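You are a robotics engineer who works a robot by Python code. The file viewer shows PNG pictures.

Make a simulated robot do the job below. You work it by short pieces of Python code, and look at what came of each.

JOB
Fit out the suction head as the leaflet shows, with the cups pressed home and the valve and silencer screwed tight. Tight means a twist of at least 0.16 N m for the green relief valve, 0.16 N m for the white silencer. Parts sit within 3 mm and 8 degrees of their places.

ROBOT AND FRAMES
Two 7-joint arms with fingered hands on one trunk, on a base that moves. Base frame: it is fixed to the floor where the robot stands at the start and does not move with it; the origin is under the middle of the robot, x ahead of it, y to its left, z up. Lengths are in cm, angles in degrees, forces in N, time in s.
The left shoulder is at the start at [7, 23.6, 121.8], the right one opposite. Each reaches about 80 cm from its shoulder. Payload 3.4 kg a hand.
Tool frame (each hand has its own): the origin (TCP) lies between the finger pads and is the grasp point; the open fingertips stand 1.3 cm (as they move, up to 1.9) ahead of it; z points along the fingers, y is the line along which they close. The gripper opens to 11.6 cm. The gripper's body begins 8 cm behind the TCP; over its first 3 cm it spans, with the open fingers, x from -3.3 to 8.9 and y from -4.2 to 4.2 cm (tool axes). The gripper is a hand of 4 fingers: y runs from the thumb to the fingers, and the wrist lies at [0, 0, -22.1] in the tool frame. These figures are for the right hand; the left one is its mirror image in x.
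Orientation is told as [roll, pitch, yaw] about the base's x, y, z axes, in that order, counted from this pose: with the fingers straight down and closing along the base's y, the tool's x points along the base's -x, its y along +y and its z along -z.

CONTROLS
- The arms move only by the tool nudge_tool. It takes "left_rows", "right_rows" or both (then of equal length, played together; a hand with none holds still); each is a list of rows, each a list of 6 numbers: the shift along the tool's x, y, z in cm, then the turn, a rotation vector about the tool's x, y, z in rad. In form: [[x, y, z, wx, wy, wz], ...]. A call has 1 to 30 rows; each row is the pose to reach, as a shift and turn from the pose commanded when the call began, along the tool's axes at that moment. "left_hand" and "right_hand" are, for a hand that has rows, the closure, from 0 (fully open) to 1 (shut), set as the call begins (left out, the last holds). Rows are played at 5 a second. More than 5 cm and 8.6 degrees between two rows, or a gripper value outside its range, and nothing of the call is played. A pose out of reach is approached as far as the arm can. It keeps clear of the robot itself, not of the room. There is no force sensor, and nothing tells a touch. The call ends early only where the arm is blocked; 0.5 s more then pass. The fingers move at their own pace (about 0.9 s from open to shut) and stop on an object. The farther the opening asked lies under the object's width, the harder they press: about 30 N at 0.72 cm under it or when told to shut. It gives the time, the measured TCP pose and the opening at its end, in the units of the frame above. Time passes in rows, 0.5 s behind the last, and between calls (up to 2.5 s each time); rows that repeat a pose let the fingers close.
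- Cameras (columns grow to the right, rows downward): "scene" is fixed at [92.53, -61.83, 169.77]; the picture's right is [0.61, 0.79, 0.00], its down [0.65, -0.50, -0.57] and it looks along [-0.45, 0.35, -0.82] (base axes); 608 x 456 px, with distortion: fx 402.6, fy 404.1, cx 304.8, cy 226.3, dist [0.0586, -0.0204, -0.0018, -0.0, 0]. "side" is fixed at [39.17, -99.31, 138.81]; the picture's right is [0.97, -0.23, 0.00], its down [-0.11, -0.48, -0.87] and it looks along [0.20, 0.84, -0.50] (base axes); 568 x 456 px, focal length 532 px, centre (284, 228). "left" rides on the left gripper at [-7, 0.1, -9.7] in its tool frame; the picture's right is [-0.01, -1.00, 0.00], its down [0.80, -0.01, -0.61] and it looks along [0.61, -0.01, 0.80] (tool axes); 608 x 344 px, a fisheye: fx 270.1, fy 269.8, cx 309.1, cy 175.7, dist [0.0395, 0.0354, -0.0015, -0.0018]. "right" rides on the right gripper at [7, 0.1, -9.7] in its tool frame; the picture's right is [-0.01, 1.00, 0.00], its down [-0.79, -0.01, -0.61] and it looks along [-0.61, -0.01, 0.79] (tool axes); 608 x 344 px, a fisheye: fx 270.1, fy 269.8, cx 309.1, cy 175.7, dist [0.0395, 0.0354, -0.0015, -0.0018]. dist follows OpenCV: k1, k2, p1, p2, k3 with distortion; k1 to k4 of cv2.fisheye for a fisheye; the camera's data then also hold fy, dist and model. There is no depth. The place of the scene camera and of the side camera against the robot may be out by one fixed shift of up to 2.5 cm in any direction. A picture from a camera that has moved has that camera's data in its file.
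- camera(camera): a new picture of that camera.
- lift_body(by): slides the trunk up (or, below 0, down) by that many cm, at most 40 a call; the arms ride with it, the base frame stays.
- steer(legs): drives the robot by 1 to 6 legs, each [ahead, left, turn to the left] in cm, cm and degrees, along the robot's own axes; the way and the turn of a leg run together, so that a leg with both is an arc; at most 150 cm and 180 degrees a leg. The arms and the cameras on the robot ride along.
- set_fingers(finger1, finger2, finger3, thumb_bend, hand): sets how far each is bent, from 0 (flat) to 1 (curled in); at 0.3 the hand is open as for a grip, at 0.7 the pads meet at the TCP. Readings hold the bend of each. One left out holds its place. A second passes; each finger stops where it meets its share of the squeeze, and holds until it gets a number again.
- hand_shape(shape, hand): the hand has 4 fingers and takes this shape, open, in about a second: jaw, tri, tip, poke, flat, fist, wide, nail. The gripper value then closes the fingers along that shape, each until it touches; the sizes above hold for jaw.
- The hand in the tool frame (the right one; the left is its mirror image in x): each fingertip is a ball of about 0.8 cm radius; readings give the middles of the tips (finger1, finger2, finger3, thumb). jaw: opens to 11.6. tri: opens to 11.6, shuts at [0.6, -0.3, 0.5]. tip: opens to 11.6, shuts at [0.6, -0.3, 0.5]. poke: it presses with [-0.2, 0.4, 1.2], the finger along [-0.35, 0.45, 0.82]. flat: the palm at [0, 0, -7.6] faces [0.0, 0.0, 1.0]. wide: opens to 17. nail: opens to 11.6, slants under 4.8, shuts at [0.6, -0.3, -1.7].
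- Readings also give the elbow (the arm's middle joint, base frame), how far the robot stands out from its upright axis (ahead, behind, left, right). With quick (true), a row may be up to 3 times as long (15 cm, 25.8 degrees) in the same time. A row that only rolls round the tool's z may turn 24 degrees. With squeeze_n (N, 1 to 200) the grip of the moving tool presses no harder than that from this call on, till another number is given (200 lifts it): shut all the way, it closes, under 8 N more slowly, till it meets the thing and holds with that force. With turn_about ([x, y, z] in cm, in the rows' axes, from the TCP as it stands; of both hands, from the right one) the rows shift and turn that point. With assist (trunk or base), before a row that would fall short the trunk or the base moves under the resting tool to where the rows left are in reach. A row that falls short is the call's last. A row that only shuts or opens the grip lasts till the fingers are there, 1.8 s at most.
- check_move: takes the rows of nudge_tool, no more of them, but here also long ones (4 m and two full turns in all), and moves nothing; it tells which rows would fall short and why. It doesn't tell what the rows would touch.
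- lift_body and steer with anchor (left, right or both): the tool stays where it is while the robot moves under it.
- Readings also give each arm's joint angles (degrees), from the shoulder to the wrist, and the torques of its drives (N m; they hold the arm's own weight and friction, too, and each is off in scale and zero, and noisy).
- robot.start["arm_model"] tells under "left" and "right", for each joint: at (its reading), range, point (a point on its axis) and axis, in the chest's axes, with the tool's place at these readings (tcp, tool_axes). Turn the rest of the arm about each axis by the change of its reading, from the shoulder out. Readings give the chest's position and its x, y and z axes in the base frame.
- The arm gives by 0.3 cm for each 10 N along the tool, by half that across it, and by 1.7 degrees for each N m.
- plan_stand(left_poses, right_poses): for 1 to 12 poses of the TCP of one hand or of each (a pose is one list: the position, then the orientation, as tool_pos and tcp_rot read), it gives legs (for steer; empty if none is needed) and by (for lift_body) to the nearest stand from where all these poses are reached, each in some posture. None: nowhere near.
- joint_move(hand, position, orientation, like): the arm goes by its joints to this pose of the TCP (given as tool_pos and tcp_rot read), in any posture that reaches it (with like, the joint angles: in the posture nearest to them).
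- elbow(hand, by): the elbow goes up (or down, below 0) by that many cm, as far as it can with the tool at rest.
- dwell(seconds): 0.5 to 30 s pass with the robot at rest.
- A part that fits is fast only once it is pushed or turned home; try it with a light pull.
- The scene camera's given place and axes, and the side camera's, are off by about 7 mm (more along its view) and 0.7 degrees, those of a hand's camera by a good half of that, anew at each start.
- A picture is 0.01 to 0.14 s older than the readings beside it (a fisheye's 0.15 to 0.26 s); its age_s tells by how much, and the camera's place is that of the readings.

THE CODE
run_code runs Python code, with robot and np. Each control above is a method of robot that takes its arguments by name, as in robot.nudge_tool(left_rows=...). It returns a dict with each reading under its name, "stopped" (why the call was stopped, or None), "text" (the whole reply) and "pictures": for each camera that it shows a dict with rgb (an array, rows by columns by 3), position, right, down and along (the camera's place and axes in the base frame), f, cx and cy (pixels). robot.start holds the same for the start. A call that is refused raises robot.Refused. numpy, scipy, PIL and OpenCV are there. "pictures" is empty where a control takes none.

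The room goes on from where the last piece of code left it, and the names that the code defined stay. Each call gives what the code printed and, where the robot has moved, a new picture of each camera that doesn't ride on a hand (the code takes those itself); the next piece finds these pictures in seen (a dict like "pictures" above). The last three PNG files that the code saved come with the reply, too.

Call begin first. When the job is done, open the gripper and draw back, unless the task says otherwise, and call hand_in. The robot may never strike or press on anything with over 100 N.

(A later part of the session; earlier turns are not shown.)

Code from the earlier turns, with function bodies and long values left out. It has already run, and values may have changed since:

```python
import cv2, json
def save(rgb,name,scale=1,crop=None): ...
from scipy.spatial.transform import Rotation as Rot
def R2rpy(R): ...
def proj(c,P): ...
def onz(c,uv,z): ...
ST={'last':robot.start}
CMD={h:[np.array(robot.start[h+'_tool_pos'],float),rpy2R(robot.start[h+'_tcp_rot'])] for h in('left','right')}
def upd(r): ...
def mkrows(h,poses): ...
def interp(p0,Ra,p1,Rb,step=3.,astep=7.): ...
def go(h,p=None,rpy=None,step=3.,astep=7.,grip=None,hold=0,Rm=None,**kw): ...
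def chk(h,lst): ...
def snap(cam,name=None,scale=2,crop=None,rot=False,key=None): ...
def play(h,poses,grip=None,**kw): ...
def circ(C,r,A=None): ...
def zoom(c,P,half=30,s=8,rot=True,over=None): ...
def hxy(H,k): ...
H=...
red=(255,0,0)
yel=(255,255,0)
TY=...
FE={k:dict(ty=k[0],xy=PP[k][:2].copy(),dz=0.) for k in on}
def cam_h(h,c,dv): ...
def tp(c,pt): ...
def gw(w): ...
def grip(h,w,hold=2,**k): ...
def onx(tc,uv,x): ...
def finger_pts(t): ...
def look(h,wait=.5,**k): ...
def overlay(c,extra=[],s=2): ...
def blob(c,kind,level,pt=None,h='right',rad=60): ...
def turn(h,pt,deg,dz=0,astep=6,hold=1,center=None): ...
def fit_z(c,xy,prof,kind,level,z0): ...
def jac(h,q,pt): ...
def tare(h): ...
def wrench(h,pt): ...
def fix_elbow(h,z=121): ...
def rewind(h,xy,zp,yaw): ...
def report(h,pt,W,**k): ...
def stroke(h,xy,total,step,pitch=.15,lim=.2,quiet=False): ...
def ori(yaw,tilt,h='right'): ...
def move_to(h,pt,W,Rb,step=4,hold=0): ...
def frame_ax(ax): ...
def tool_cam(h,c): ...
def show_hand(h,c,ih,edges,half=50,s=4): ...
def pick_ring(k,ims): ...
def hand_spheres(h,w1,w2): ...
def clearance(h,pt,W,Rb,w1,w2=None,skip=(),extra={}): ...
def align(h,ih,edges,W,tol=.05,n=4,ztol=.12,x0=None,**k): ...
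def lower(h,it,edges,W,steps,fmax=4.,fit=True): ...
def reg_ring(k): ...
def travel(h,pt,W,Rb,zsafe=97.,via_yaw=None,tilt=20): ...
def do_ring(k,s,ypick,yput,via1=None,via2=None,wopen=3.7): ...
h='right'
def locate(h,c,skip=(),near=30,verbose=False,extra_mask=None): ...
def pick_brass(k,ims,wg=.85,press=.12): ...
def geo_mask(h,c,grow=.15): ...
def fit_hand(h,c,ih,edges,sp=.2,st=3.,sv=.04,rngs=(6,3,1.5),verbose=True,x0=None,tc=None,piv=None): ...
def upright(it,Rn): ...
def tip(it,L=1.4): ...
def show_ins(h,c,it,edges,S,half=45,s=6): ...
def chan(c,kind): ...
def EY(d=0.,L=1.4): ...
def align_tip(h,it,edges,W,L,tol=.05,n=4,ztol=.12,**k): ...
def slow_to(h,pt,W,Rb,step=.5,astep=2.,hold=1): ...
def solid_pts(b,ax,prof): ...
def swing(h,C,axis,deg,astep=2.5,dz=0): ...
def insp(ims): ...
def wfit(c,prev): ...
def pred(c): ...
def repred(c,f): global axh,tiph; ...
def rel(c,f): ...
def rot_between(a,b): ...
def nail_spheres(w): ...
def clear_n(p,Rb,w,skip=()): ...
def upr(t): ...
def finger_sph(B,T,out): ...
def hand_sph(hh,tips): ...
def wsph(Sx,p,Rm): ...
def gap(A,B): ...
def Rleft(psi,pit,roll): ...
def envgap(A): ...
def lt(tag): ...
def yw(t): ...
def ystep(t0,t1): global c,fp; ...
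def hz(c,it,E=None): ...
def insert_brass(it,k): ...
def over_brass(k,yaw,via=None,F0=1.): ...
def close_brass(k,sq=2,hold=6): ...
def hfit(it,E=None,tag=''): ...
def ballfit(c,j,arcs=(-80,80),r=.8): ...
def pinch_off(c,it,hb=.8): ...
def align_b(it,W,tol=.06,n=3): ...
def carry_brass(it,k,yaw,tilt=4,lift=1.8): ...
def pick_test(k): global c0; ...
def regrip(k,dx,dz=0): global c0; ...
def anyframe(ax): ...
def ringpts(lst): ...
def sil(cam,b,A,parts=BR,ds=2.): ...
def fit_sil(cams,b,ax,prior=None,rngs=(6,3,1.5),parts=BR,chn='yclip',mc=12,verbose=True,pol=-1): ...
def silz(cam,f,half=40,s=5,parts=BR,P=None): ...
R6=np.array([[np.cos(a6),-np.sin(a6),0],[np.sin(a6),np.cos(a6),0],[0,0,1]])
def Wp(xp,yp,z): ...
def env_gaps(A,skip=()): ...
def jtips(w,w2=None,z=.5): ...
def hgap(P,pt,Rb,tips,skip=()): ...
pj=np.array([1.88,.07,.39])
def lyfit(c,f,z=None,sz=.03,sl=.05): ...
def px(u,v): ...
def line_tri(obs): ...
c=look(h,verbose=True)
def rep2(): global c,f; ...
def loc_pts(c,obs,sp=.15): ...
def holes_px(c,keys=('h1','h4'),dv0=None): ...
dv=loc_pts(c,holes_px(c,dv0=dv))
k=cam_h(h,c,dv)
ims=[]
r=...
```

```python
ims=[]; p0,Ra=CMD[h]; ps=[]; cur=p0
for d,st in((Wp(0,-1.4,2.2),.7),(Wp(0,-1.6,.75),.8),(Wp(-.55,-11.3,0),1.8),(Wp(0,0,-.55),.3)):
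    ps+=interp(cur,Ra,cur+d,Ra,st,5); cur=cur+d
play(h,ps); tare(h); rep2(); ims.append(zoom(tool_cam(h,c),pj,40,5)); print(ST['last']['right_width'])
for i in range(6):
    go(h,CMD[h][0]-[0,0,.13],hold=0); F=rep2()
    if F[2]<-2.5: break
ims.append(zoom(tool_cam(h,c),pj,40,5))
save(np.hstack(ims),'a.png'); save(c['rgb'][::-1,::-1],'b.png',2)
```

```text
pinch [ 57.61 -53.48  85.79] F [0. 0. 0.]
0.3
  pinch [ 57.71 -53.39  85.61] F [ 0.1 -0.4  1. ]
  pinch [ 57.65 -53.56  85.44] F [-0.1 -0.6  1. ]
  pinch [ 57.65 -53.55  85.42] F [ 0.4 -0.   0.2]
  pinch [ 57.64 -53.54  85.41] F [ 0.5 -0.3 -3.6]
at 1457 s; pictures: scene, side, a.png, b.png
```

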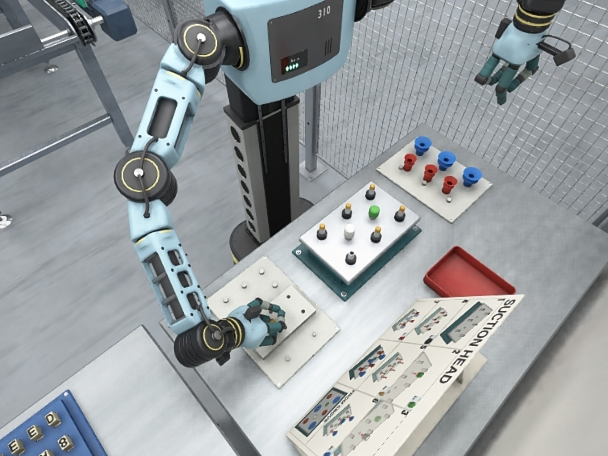

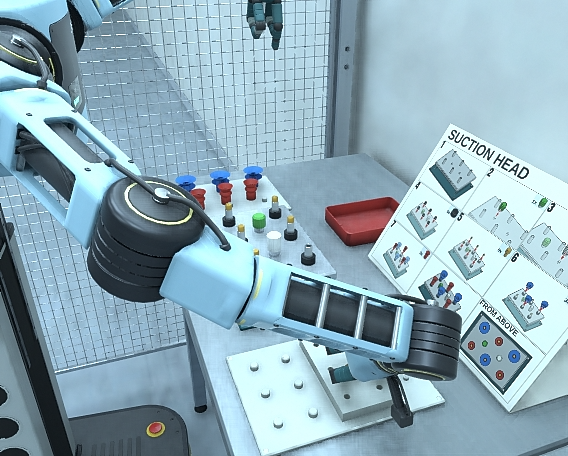

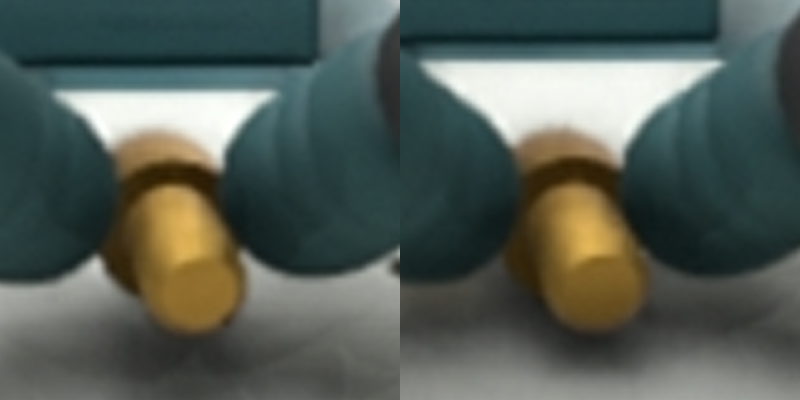

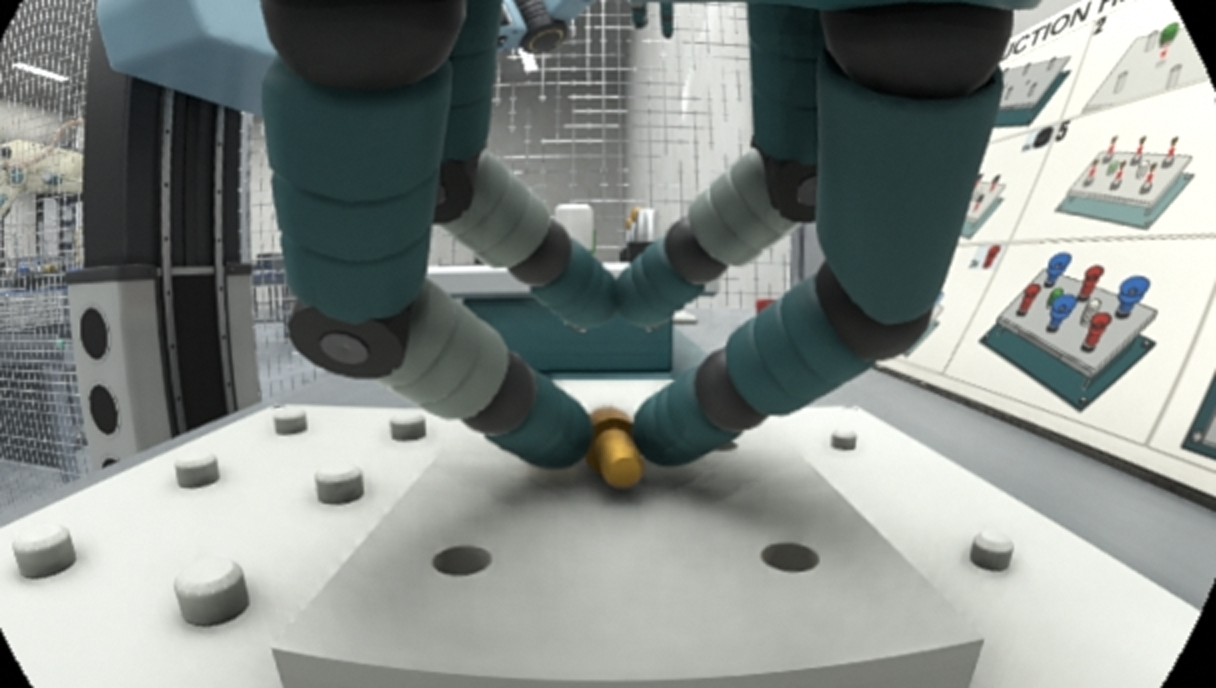

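```python
ims=[]; go(h,CMD[h][0]+[0,0,.06],hold=0)
for w in(1.3,1.7,2.3):
    grip(h,w,hold=6,squeeze_n=2); rep2(); ims.append(zoom(tool_cam(h,c),pj,40,5)); print(ST['last']['right_width'])
upd(robot.dwell(seconds=2)); rep2(); ims.append(zoom(tool_cam(h,c),pj,40,5))
save(np.hstack(ims),'a.png')
```

```text
pinch [ 57.74 -53.45  85.37] F [-0.8 -0.4 -2.2]
1.3
  pinch [ 57.74 -53.45  85.38] F [-0.8 -0.5 -2.4]
1.82
  pinch [ 57.68 -53.47  85.37] F [-0.7 -0.9 -1.7]
2.42
  pinch [ 57.59 -53.54  85.45] F [ 1.2 -0.1 -2.9]
at 1465 s; pictures: scene, side, a.png
```

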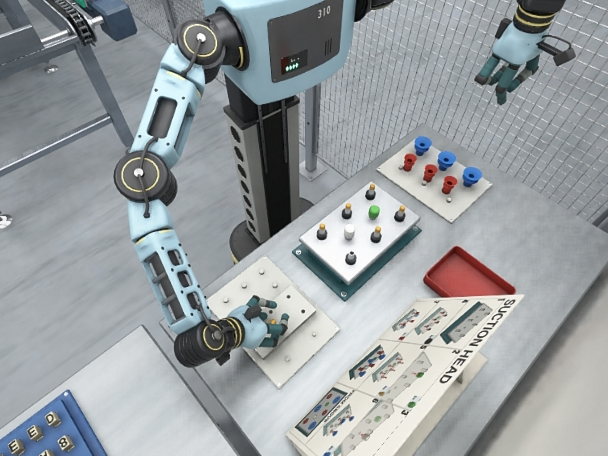

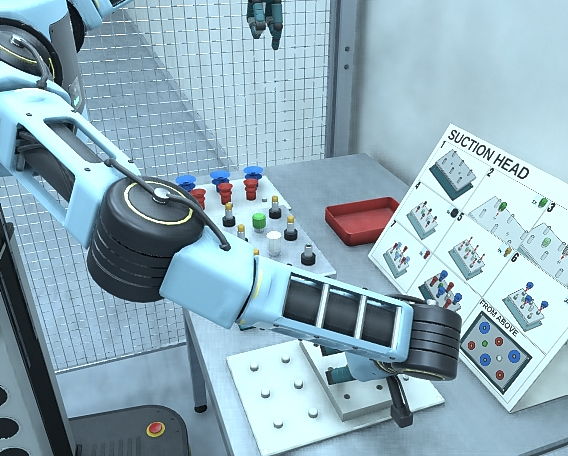

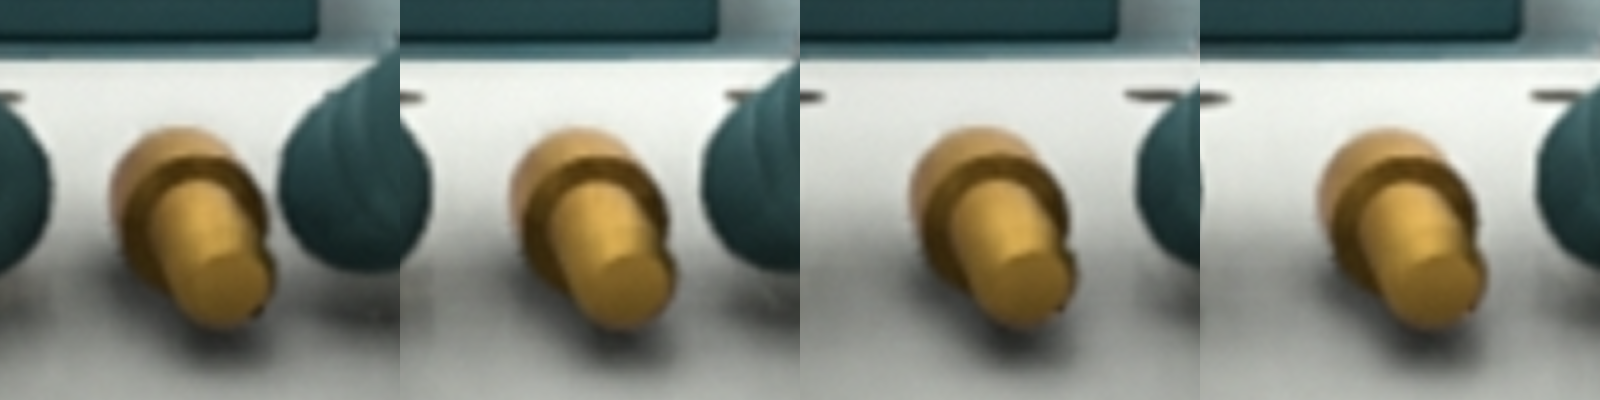

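```python
go(h,CMD[h][0]+[0,0,5],step=1,hold=0)
LV=[]
for P,yaw,tl in((Wp(57.7,-54,93),140,20),(Wp(57.7,-54,91),190,8),(Wp(57.7,-54,91),240,15)):
    move_to(h,pj,P,ori(yaw,tl),step=2.5,hold=1); fix_elbow(h,118); c=look(h,verbose=True); LV.append(c)
ly=fit_sil(LV[1:2],Wp(57.65,-53.7,85.28),[-.25,.97,0],prior=lambda b,a:np.array([(b[2]-85.28)/.02,a[2]/.02]),rngs=(12,8,4,2))
ly=fit_sil(LV,ly['b'],ly['ax']); hd_=np.degrees(np.arctan2(ly['ax'][1],ly['ax'][0])); print(ly['b']@R6,hd_)
save(np.hstack([silz(c,ly) for c in LV]),'a.png')
S6=hxy(H,'S6')
for yaw in(230,240,250):
    print(yaw,hgap(np.r_[S6,93.6],pj,ori(yaw,-48),jtips(2.0),skip=('S6',)),hgap(np.r_[S6,93.6],pj,ori(yaw,-48),jtips(.8,0),skip=('S6',)))
Pk=ly['b']+.5*ly['ax']+[0,0,.15]; print(hgap(Pk,pj,ori(hd_+180,42),jtips(2.)))
chk(h,[(np.array(P)-ori(y,t)@pj,R2rpy(ori(y,t))) for P,y,t in((Pk+[0,0,5],hd_+180,42),(Pk,hd_+180,42),(Pk+[0,0,2],hd_+180,42),(Pk+[0,5,8],255,0),(np.r_[S6-[0,8],99],240,-48),(np.r_[S6,98],240,-48),(np.r_[S6,93.5],240,-48))])
```

```text
loc dv [-0.07  0.06  0.04] [-0.01  0.02 -0.02] med 0.12 ['h2', 'h3', 'h4', 'h5']
  loc dv [ 0.02  0.05 -0.01] [-0.09  0.01 -0.09] med 0.12 ['rS3', 'h1', 'h2', 'h3', 'h4', 'h5', 'h6']
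  loc dv [-0.09 -0.01  0.05] [-0.03 -0.01 -0.03] med 0.13 ['h2', 'h3', 'h6']
  fit b [63.429, -46.594, 85.852] ax [-0.304, 0.948, -0.097] n 58 med 0.26 bias -0.31
  fit b [63.209, -46.571, 85.408] ax [-0.277, 0.96, -0.046] n 152 med 0.78 bias -0.74
[ 57.67 -53.28  85.41] 106.09754610865338
230 [('S3', 0.65), ('plate', 0.7), ('rS6', 0.81), ('W', 1.68)] [('rS6', 0.37), ('plate', 0.7), ('S3', 1.25), ('column', 1.87)]
240 [('plate', 0.7), ('rS6', 0.81), ('S3', 1.31), ('column', 1.87)] [('rS6', 0.37), ('plate', 0.7), ('column', 1.87), ('S3', 2.04)]
250 [('plate', 0.7), ('rS6', 0.81), ('column', 1.87), ('S3', 2.33)] [('rS6', 0.37), ('plate', 0.7), ('column', 1.87), ('W', 2.82)]
[('block', -0.06), ('tray', 1.59), ('plate', 3.98), ('column', 5.35)]
every row is in reach
right fingertips at the last pose, as now bent (base frame): [[64.7, -24.7, 93.5], [63.4, -26.8, 90.6], [60.1, -24.9, 90.7], [61.3, -22.7, 93.4]]
at 1474 s; pictures: scene, side, a.png
```

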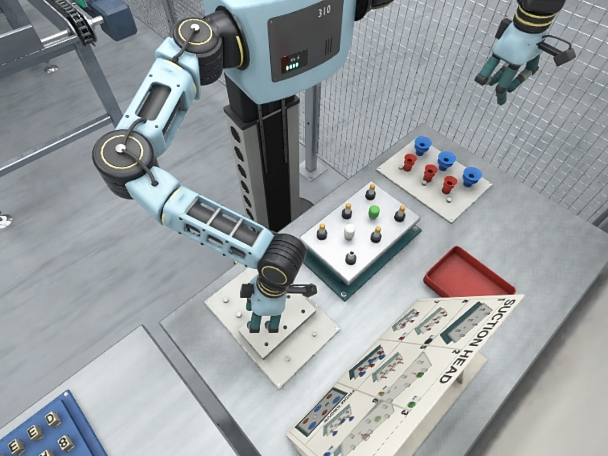

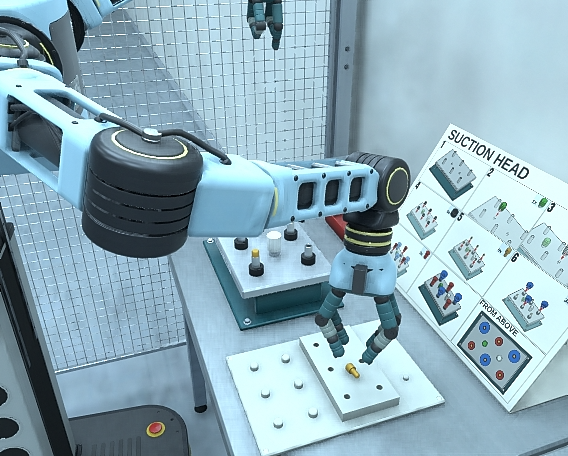

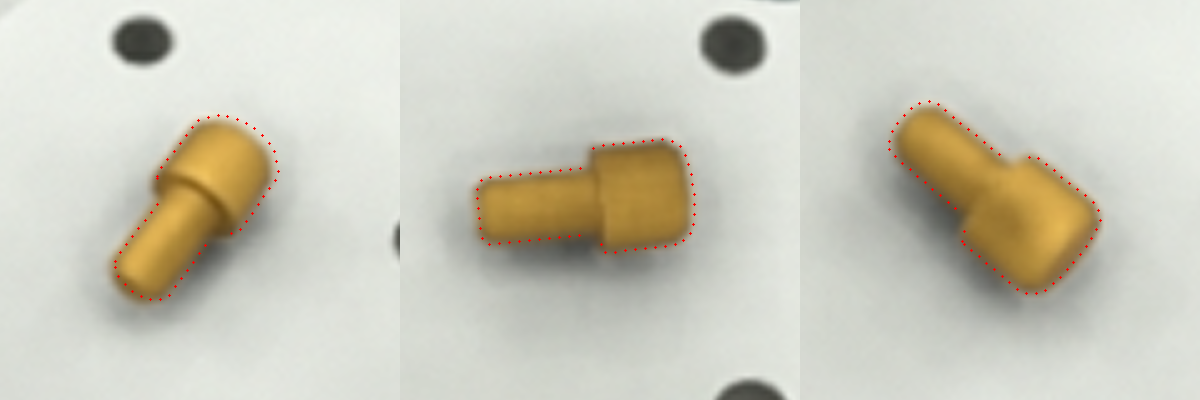

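```python
BK=dict(chn='bch',pol=1,mc=15)
ly=fit_sil(LV,ly['b'],ly['ax'],**BK); hd_=np.degrees(np.arctan2(ly['ax'][1],ly['ax'][0])); print(ly['b']@R6,hd_)
Rb=ori(hd_+180,42); Pk=np.r_[(ly['b']+.5*ly['ax'])[:2],85.45]; grip(h,1.9,hold=1,squeeze_n=20)
move_to(h,pj,Pk+[0,0,4],Rb,step=2,hold=1); fix_elbow(h,118); c=look(h,verbose=True); print(ST['last']['right_joint angles'])
f=fit_sil([c],ly['b'],ly['ax'],prior=lambda b,a:np.array([(b[2]-85.28)/.02,a[2]/.02]),**BK); ims=[silz(c,f)]
go(h,CMD[h][0]+Pk+[0,0,.5]-tp(c,pj),step=1,hold=1); c=look(h,verbose=True); print(tp(c,pj)-Pk)
f=fit_sil([c],ly['b'],ly['ax'],prior=lambda b,a:np.array([(b[2]-85.28)/.02,a[2]/.02]),**BK); ims.append(silz(c,f))
save(np.hstack(ims),'a.png'); save(c['rgb'][::-1,::-1],'b.png',2)
```

```text
fit b [63.156, -46.599, 85.255] ax [-0.268, 0.963, -0.014] n 149 med 0.13 bias -0.05
[ 57.61 -53.3   85.26] 105.52157014895494
  loc dv [-0.02 -0.04  0.1 ] [-0.03 -0.05 -0.05] med 0.13 ['h2', 'h3', 'h5', 'h6']
[75.8, 53.0, -104.6, 103.4, -136.9, 95.7, -135.8]
  fit b [63.159, -46.56, 85.29] ax [-0.256, 0.966, 0.028] n 51 med 0.01 bias -0.03
  loc dv [ 0.   -0.16 -0.  ] [ 0.01 -0.21 -0.  ] med 0.11 ['h2', 'h5']
[ 0.01 -0.07  0.52]
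  fit b [63.182, -46.692, 85.24] ax [-0.257, 0.966, 0.024] n 44 med 0.10 bias 0.03
at 1479 s; pictures: scene, side, a.png, b.png
```

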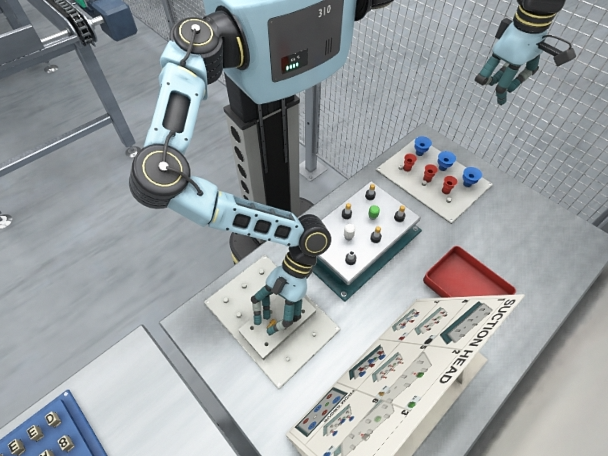

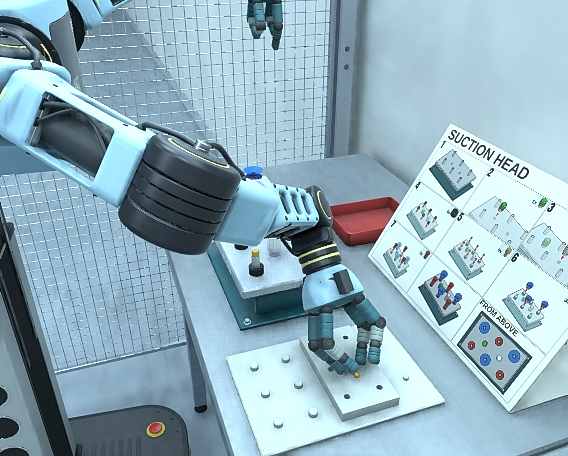

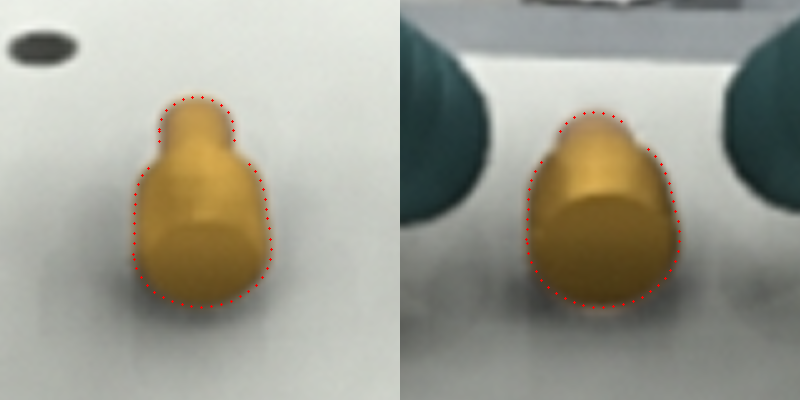

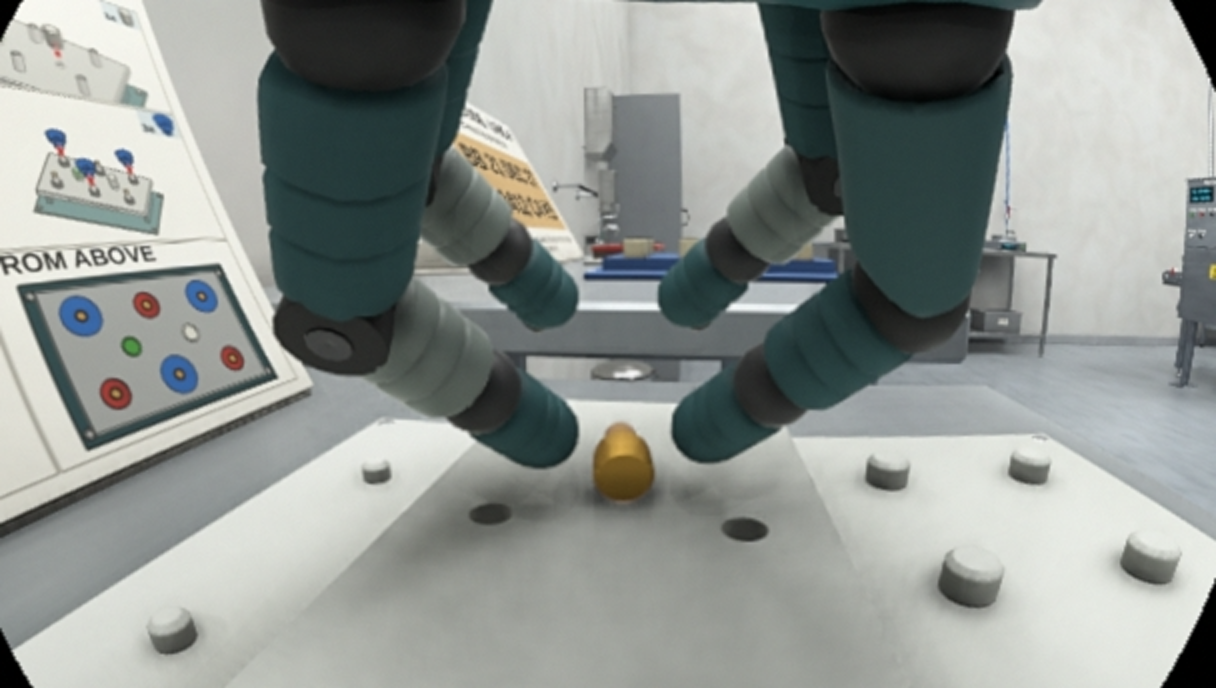

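```python
go(h,CMD[h][0]+[0,.03,-.25],hold=1); tare(h); ims=[]
for i in range(7):
    go(h,CMD[h][0]-[0,0,.11],hold=0); c0=report(h,pj,Pk)
    if wrench(h,pj)[0][2]<-4: break
f=fit_sil([c0],ly['b'],ly['ax'],prior=lambda b,a:np.array([((b-ly['b'])@ly['ax'])/.01,a[2]/.02]),**BK); ims.append(silz(c0,f,35,5))
def to_tool(c,f): p,Rt=c['tool']; return dict(b=Rt.T@(f['b']-p),ax=Rt.T@f['ax'])
ih=to_tool(c0,f); print('in tool',ih,'pinch along head',(pj-ih['b'])@ih['ax'])
def hsil(it,ih,K=BK,rngs=(4,2,1.5),c=None,verbose=True):
    c=c or snap(h); tc=tool_cam(h,c)
    f=fit_sil([tc],it['b'],it['ax'],prior=lambda b,a:np.r_[((b-ih['b'])@ih['ax'])/.01,2*(a-ih['ax'])/.15],rngs=rngs,verbose=False,**K); r=ST['last']
    d=pj-f['b']; off=d-f['ax']*(d@f['ax'])
    if verbose: print('   t',r['t'],'w',r['right_width'],'pinch off axis',off.round(2),'ax',f['ax'].round(3),'tip',tip(f).round(2),'n',f['n'],'med %.2f bias %.2f'%(f['med'],f['bias']))
    ims.append(silz(tc,f,35,5,P=pj)); return c,f
go(h,grip=1.,hold=5,squeeze_n=2); c,it=hsil(ih,ih); print(ST['last']['right_fingertips'],wrench(h,pj)[0].round(1))
go(h,CMD[h][0]+[0,0,.75],step=.3,hold=1); c,it=hsil(it,ih)
for i in range(2): upd(robot.dwell(seconds=2.5)); c,it=hsil(it,ih)
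save(np.hstack(ims),'a.png')
```

```text
cmdz 85.51 z 85.58 dxy [-0.05, -0.1] F [-0.7, 0.2, 0.6] Mz -0.051 w 2.03
  cmdz 85.40 z 85.52 dxy [-0.03, -0.02] F [-0.7, 0.3, 0.9] Mz -0.051 w 2.03
  cmdz 85.29 z 85.49 dxy [0.04, -0.07] F [-0.8, -0.6, -3.5] Mz -0.094 w 2.04
  cmdz 85.18 z 85.47 dxy [0.04, -0.07] F [-0.5, 0.4, -5.5] Mz -0.121 w 2.03
  fit b [63.167, -46.602, 85.279] ax [-0.257, 0.966, 0.027] n 40 med 0.24 bias 0.10
in tool {'b': array([1.69, 0.06, 0.82]), 'ax': array([ 0.73,  0.01, -0.69])} pinch along head 0.43544049001350466
   t 1485.6 w 0.3 pinch off axis [-0.15 -0.25 -0.13] ax [ 0.66 -0.01 -0.75] tip [0.8  0.34 1.92] n 8 med 0.11 bias 0.05
[[1.95, 1.57, 0.5], [-1.83, 0.69, 0.37], [-1.85, -0.57, 0.49], [1.82, -1.08, 0.52]] [-3.2 -0.5 -5.9]
   t 1486.8 w 0.28 pinch off axis [-0.16 -0.23 -0.19] ax [ 0.72  0.04 -0.69] tip [0.72 0.23 1.84] n 17 med 0.05 bias 0.04
   t 1489.3 w 0.28 pinch off axis [-0.17 -0.23 -0.19] ax [ 0.72  0.04 -0.7 ] tip [0.73 0.23 1.85] n 18 med 0.03 bias 0.02
   t 1491.8 w 0.28 pinch off axis [-0.17 -0.23 -0.19] ax [ 0.72  0.04 -0.69] tip [0.73 0.23 1.85] n 19 med 0.03 bias 0.02
at 1492 s; pictures: scene, side, a.png
```

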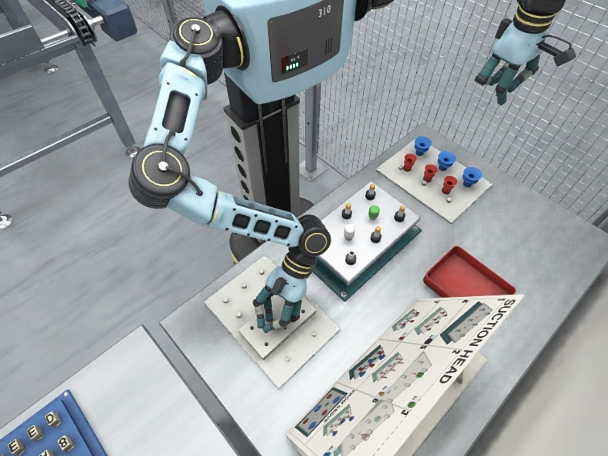

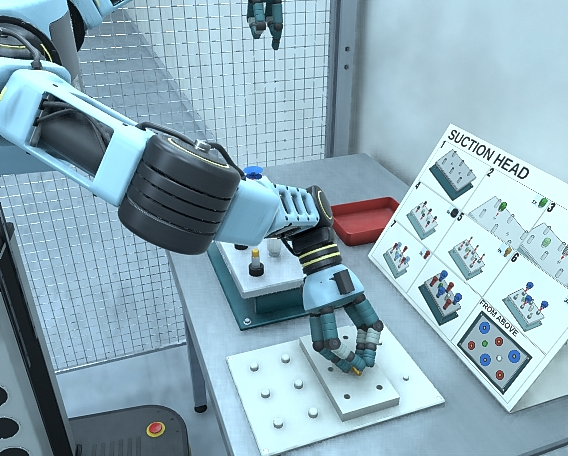

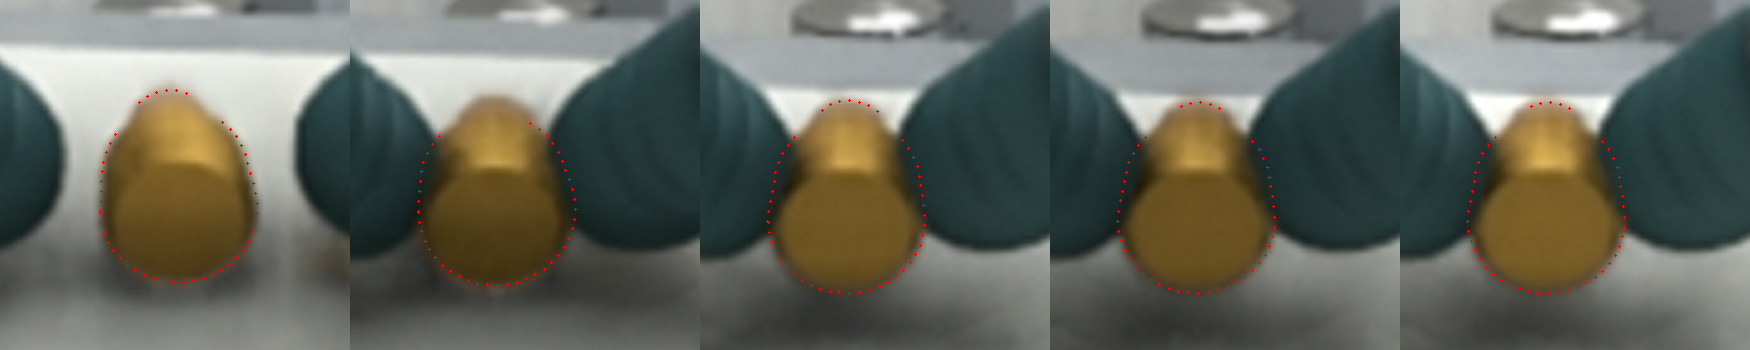

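```python
ims=[]; p0,Ra=CMD[h]; c,it=hsil(it,ih)
for k in range(2):
    ps=[]
    for i in range(1,25):
        Rt=Rot.from_rotvec(Ra[:,1]*np.radians(3)*np.sin(i*np.pi/6)).as_matrix()@Ra; ps.append((p0+Ra@pj+Wp(.8*np.sin(i*np.pi/4),0,.3*np.sin(i*np.pi/24))-Rt@pj,Rt))
    play(h,ps); c,it=hsil(it,ih); print(ST['last']['right_fingertips'])
save(np.hstack(ims),'a.png')
```

```text
t 1491.8 w 0.28 pinch off axis [-0.17 -0.23 -0.19] ax [ 0.72  0.04 -0.69] tip [0.73 0.23 1.85] n 20 med 0.02 bias 0.01
   t 1497.1 w 0.28 pinch off axis [-0.18 -0.24 -0.19] ax [ 0.72  0.03 -0.69] tip [0.74 0.26 1.85] n 18 med 0.10 bias 0.04
[[1.91, 1.29, 0.51], [-1.83, 0.69, 0.37], [-1.85, -0.57, 0.49], [1.82, -1.08, 0.52]]
   t 1502.4 w 0.28 pinch off axis [-0.19 -0.23 -0.2 ] ax [ 0.71  0.03 -0.7 ] tip [0.76 0.25 1.88] n 19 med 0.01 bias 0.01
[[1.91, 1.29, 0.51], [-1.83, 0.69, 0.37], [-1.85, -0.57, 0.49], [1.82, -1.08, 0.52]]
at 1502 s; pictures: scene, side, a.png
```

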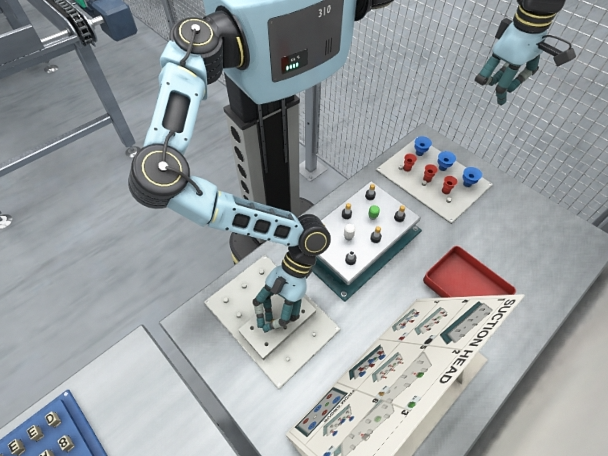

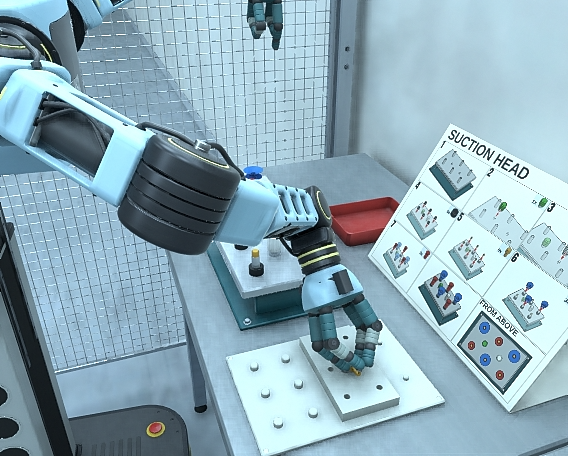

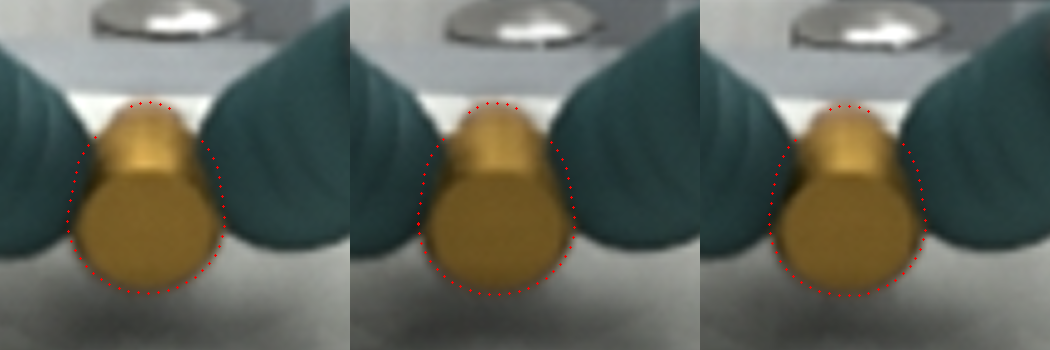

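```python
ims=[]; go(h,CMD[h][0]-[0,0,.62],step=.2,hold=1); c,it=hsil(it,ih); print(wrench(h,pj)[0].round(1))
save(LV[1]['rgb'][::-1,::-1],'a.png',2); save(LV[2]['rgb'][::-1,::-1],'b.png',2)
```

```text
t 1503.5 w 0.28 pinch off axis [-0.15 -0.22 -0.16] ax [ 0.71  0.03 -0.7 ] tip [0.72 0.24 1.84] n 13 med 0.11 bias 0.01
[-0.5  1.1 -2.3]
at 1504 s; pictures: scene, side, a.png, b.png
```

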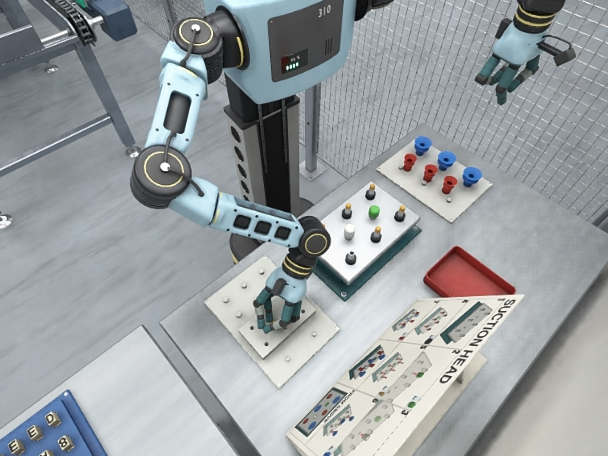

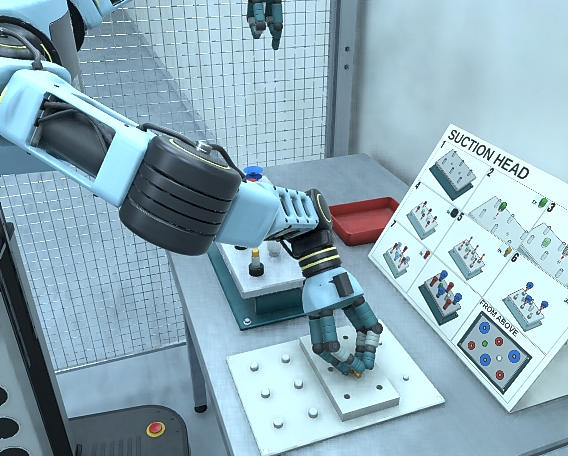

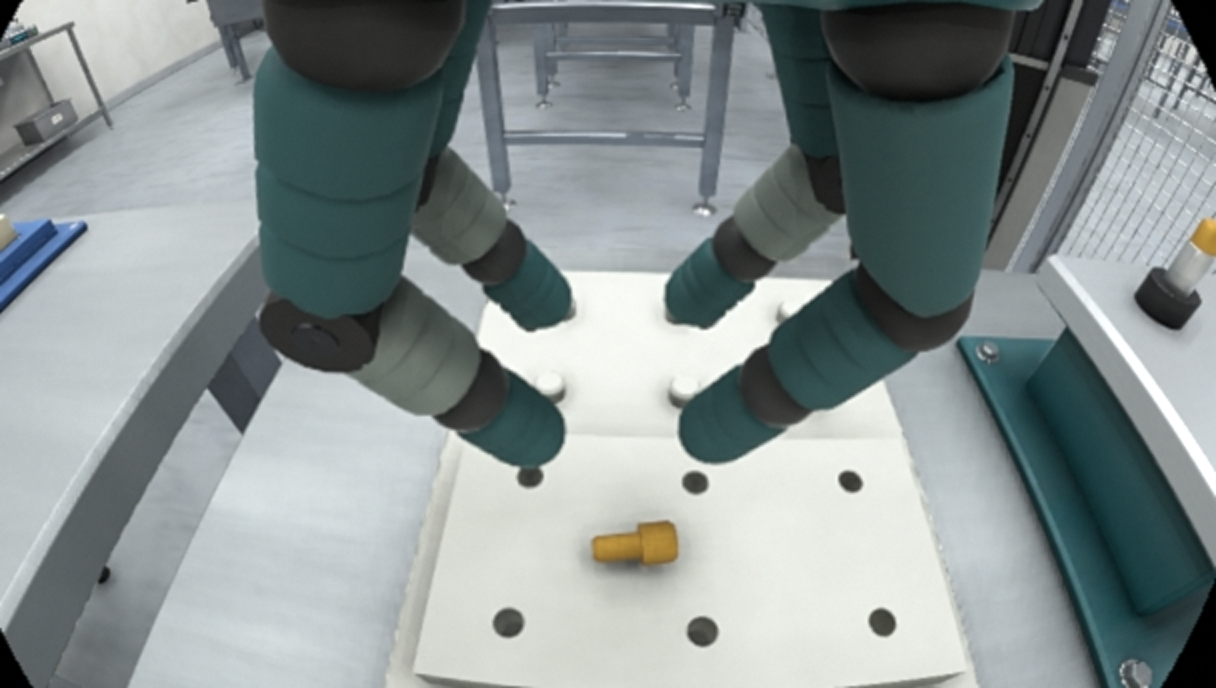

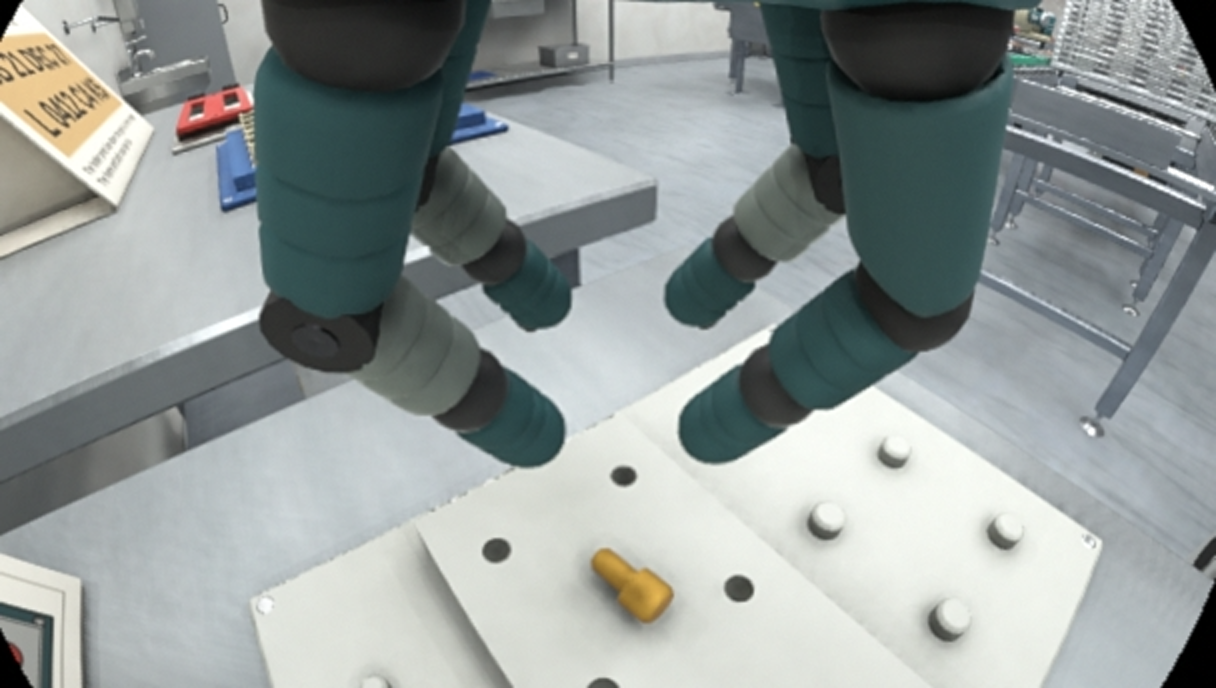

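```python
Pg=[onz(LV[2],px(u,v),83.75) for u,v in((827,514),(895,447),(951,612),(1006,526))]; print([(p@R6).round(2) for p in Pg])
ims=[]
for P in Pg[:1]+Pg[2:]:
    ims.append(np.vstack([zoom(k,P-[0,0,.3],22,8,over=[(circ(P,.55),red),(circ(np.r_[P[:2],82.99],.55),yel)]) for k in(LV[2],c0)]))
save(np.hstack(ims),'a.png')
```

```text
[array([ 50.13, -51.52,  83.75]), array([ 45.23, -51.47,  83.75]), array([ 50.08, -46.12,  83.75]), array([ 45.25, -46.09,  83.75])]
at 1504 s; pictures: a.png
```

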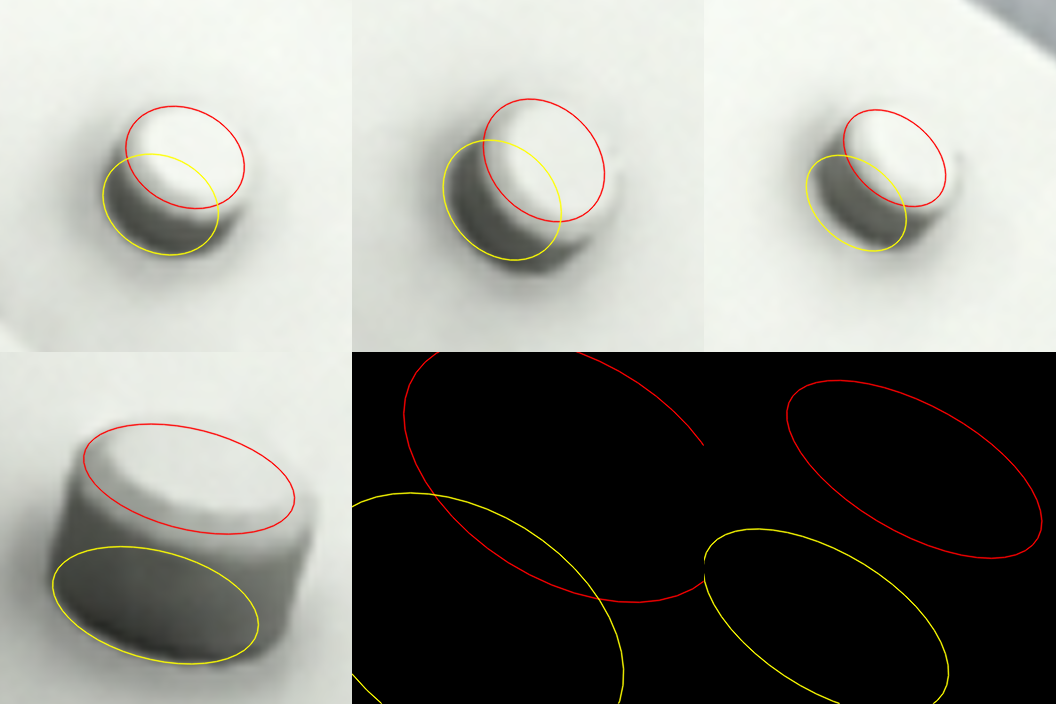

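```python
Rb=CMD[h][1]; PG=Wp(45.17,-51.48,83.78); print(hgap(PG+[0,0,.6],pj,Rb,jtips(.8,0)))
hcp=it['b']+.45*it['ax']
r=robot.check_move(right_rows=mkrows(h,[(PG+[0,0,3]-Rb@hcp,Rb),(PG+[0,0,.6]-Rb@hcp,Rb)])); print(r['text'])
assert 'every row is in reach' in r['text']
TY['Pg']=dict(ch='light',pol=1,mc=12,g=np.array([.62,.62,83.6,.62,83.05]))
ims=[]; p0,Ra=CMD[h]; A=p0+[0,0,.9]; B=np.r_[(PG-Rb@hcp)[:2],A[2]]; C=PG+[0,0,1.2]-Rb@hcp
play(h,interp(p0,Ra,A,Ra,.45,5)+interp(A,Ra,B,Ra,1.8,5)+interp(B,Ra,C,Ra,.6,5)); c=look(h,verbose=True); c,it=hsil(it,ih,c=c)
print('head minus peg',(tp(c,hcp)-PG).round(2))
save(zoom(c,PG+[0,0,.5],45,6,over=[(circ(PG,.48),red),(circ(np.r_[PG[:2],83.05],.63),yel)]),'a.png'); save(c['rgb'][::-1,::-1],'b.png',2)
```

```text
[('tray', 0.43), ('plate', 3.56), ('block', 4.02), ('foot', 4.84)]
every row is in reach
right fingertips at the last pose, as now bent (base frame): [[51.8, -46.0, 84.5], [51.9, -48.9, 87.2], [50.6, -49.3, 87.1], [49.5, -46.7, 84.6]]
  loc dv [ 0.02 -0.07  0.06] [-0.01  0.01 -0.02] med 0.13 ['h1', 'h2', 'h5', 'h6']
   t 1506.8 w 0.15 pinch off axis [-0.22 -0.27 -0.24] ax [ 0.71  0.05 -0.7 ] tip [0.8  0.25 1.92] n 28 med 0.11 bias 0.05
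head minus peg [ 0.05 -0.19  1.28]
at 1507 s; pictures: scene, side, a.png, b.png
```

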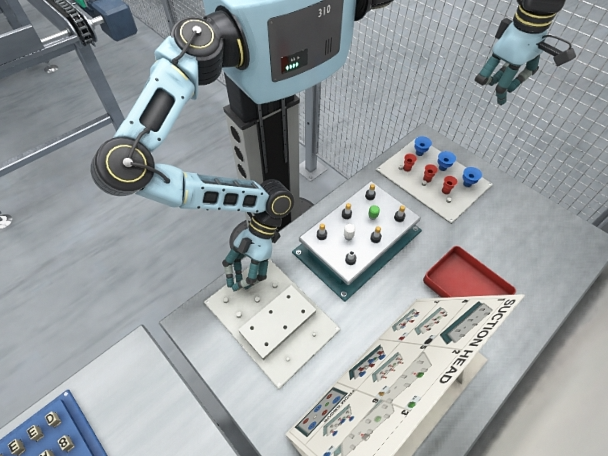

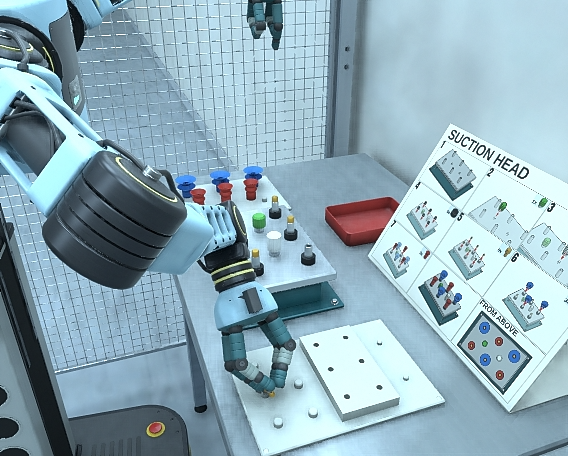

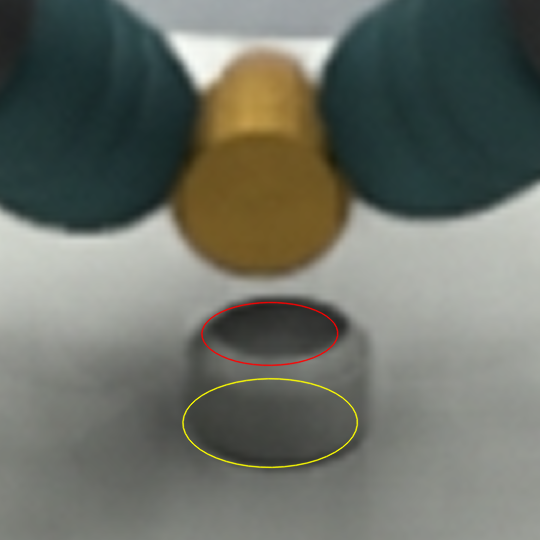

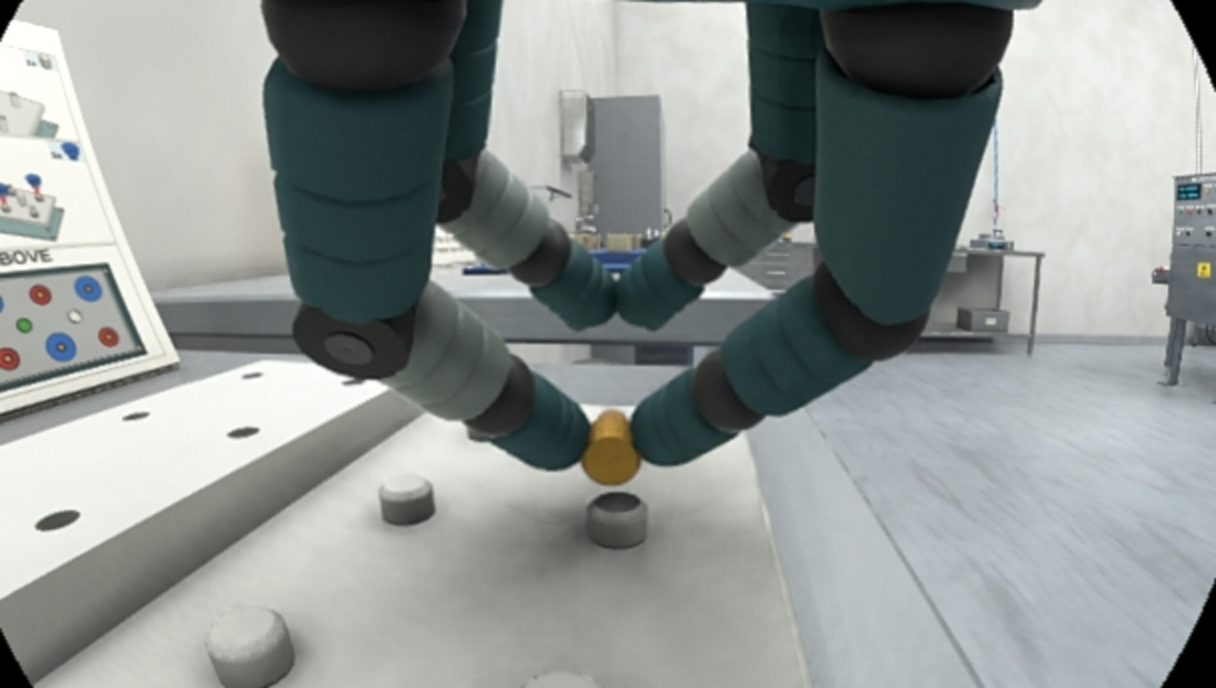

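```python
ims=[]; tare(h)
go(h,CMD[h][0]+[-.1,.15,-.6],step=.35,hold=0); c,it=hsil(it,ih); print(wrench(h,pj)[0].round(1))
def offv(it):
    d=pj-it['b']; o=d-it['ax']*(d@it['ax']); return float(o@np.array([-.7,0,-.71]))
for i in range(7):
    go(h,CMD[h][0]-[0,0,.12],hold=0); c,it=hsil(it,ih); F=wrench(h,pj)[0]; print('   off %.2f'%offv(it),F.round(1),ST['last']['right_fingertips'][0],ST['last']['right_fingertips'][3])
    if offv(it)<.05 or F[2]<-11: break
save(np.hstack(ims[::2]+ims[-1:]),'a.png')
```

```text
t 1507.5 w 0.15 pinch off axis [-0.21 -0.27 -0.23] ax [ 0.71  0.04 -0.7 ] tip [0.79 0.26 1.91] n 21 med 0.08 bias 0.08
[ 0.4  0.3 -3.1]
   t 1507.9 w 0.15 pinch off axis [-0.24 -0.21 -0.31] ax [ 0.79 -0.   -0.61] tip [0.69 0.28 1.8 ] n 27 med 0.12 bias -0.01
   off 0.39 [-0.4  0.8 -3.8] [1.93, 1.53, 0.61] [1.78, -0.92, 0.49]
   t 1508.5 w 0.26 pinch off axis [-0.16 -0.16 -0.2 ] ax [ 0.79 -0.01 -0.62] tip [0.62 0.25 1.72] n 27 med 0.15 bias -0.04
   off 0.26 [ 0.2 -0.1 -6.3] [1.91, 1.44, 0.52] [1.92, -1.03, 0.43]
   t 1509.3 w 0.26 pinch off axis [-0.06 -0.14 -0.07] ax [ 0.79 -0.04 -0.61] tip [0.5  0.28 1.59] n 22 med 0.22 bias -0.07
   off 0.10 [ 0.4 -0.6 -2. ] [1.91, 1.44, 0.52] [1.92, -1.03, 0.43]
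   t 1509.9 w 0.19 pinch off axis [0.01 0.01 0.01] ax [ 0.81 -0.1  -0.58] tip [0.39 0.25 1.45] n 15 med 0.11 bias -0.14
   off -0.01 [ 0.6  0.2 -2.4] [1.82, 1.32, 0.46] [1.92, -0.93, 0.49]
at 1510 s; pictures: scene, side, a.png
```

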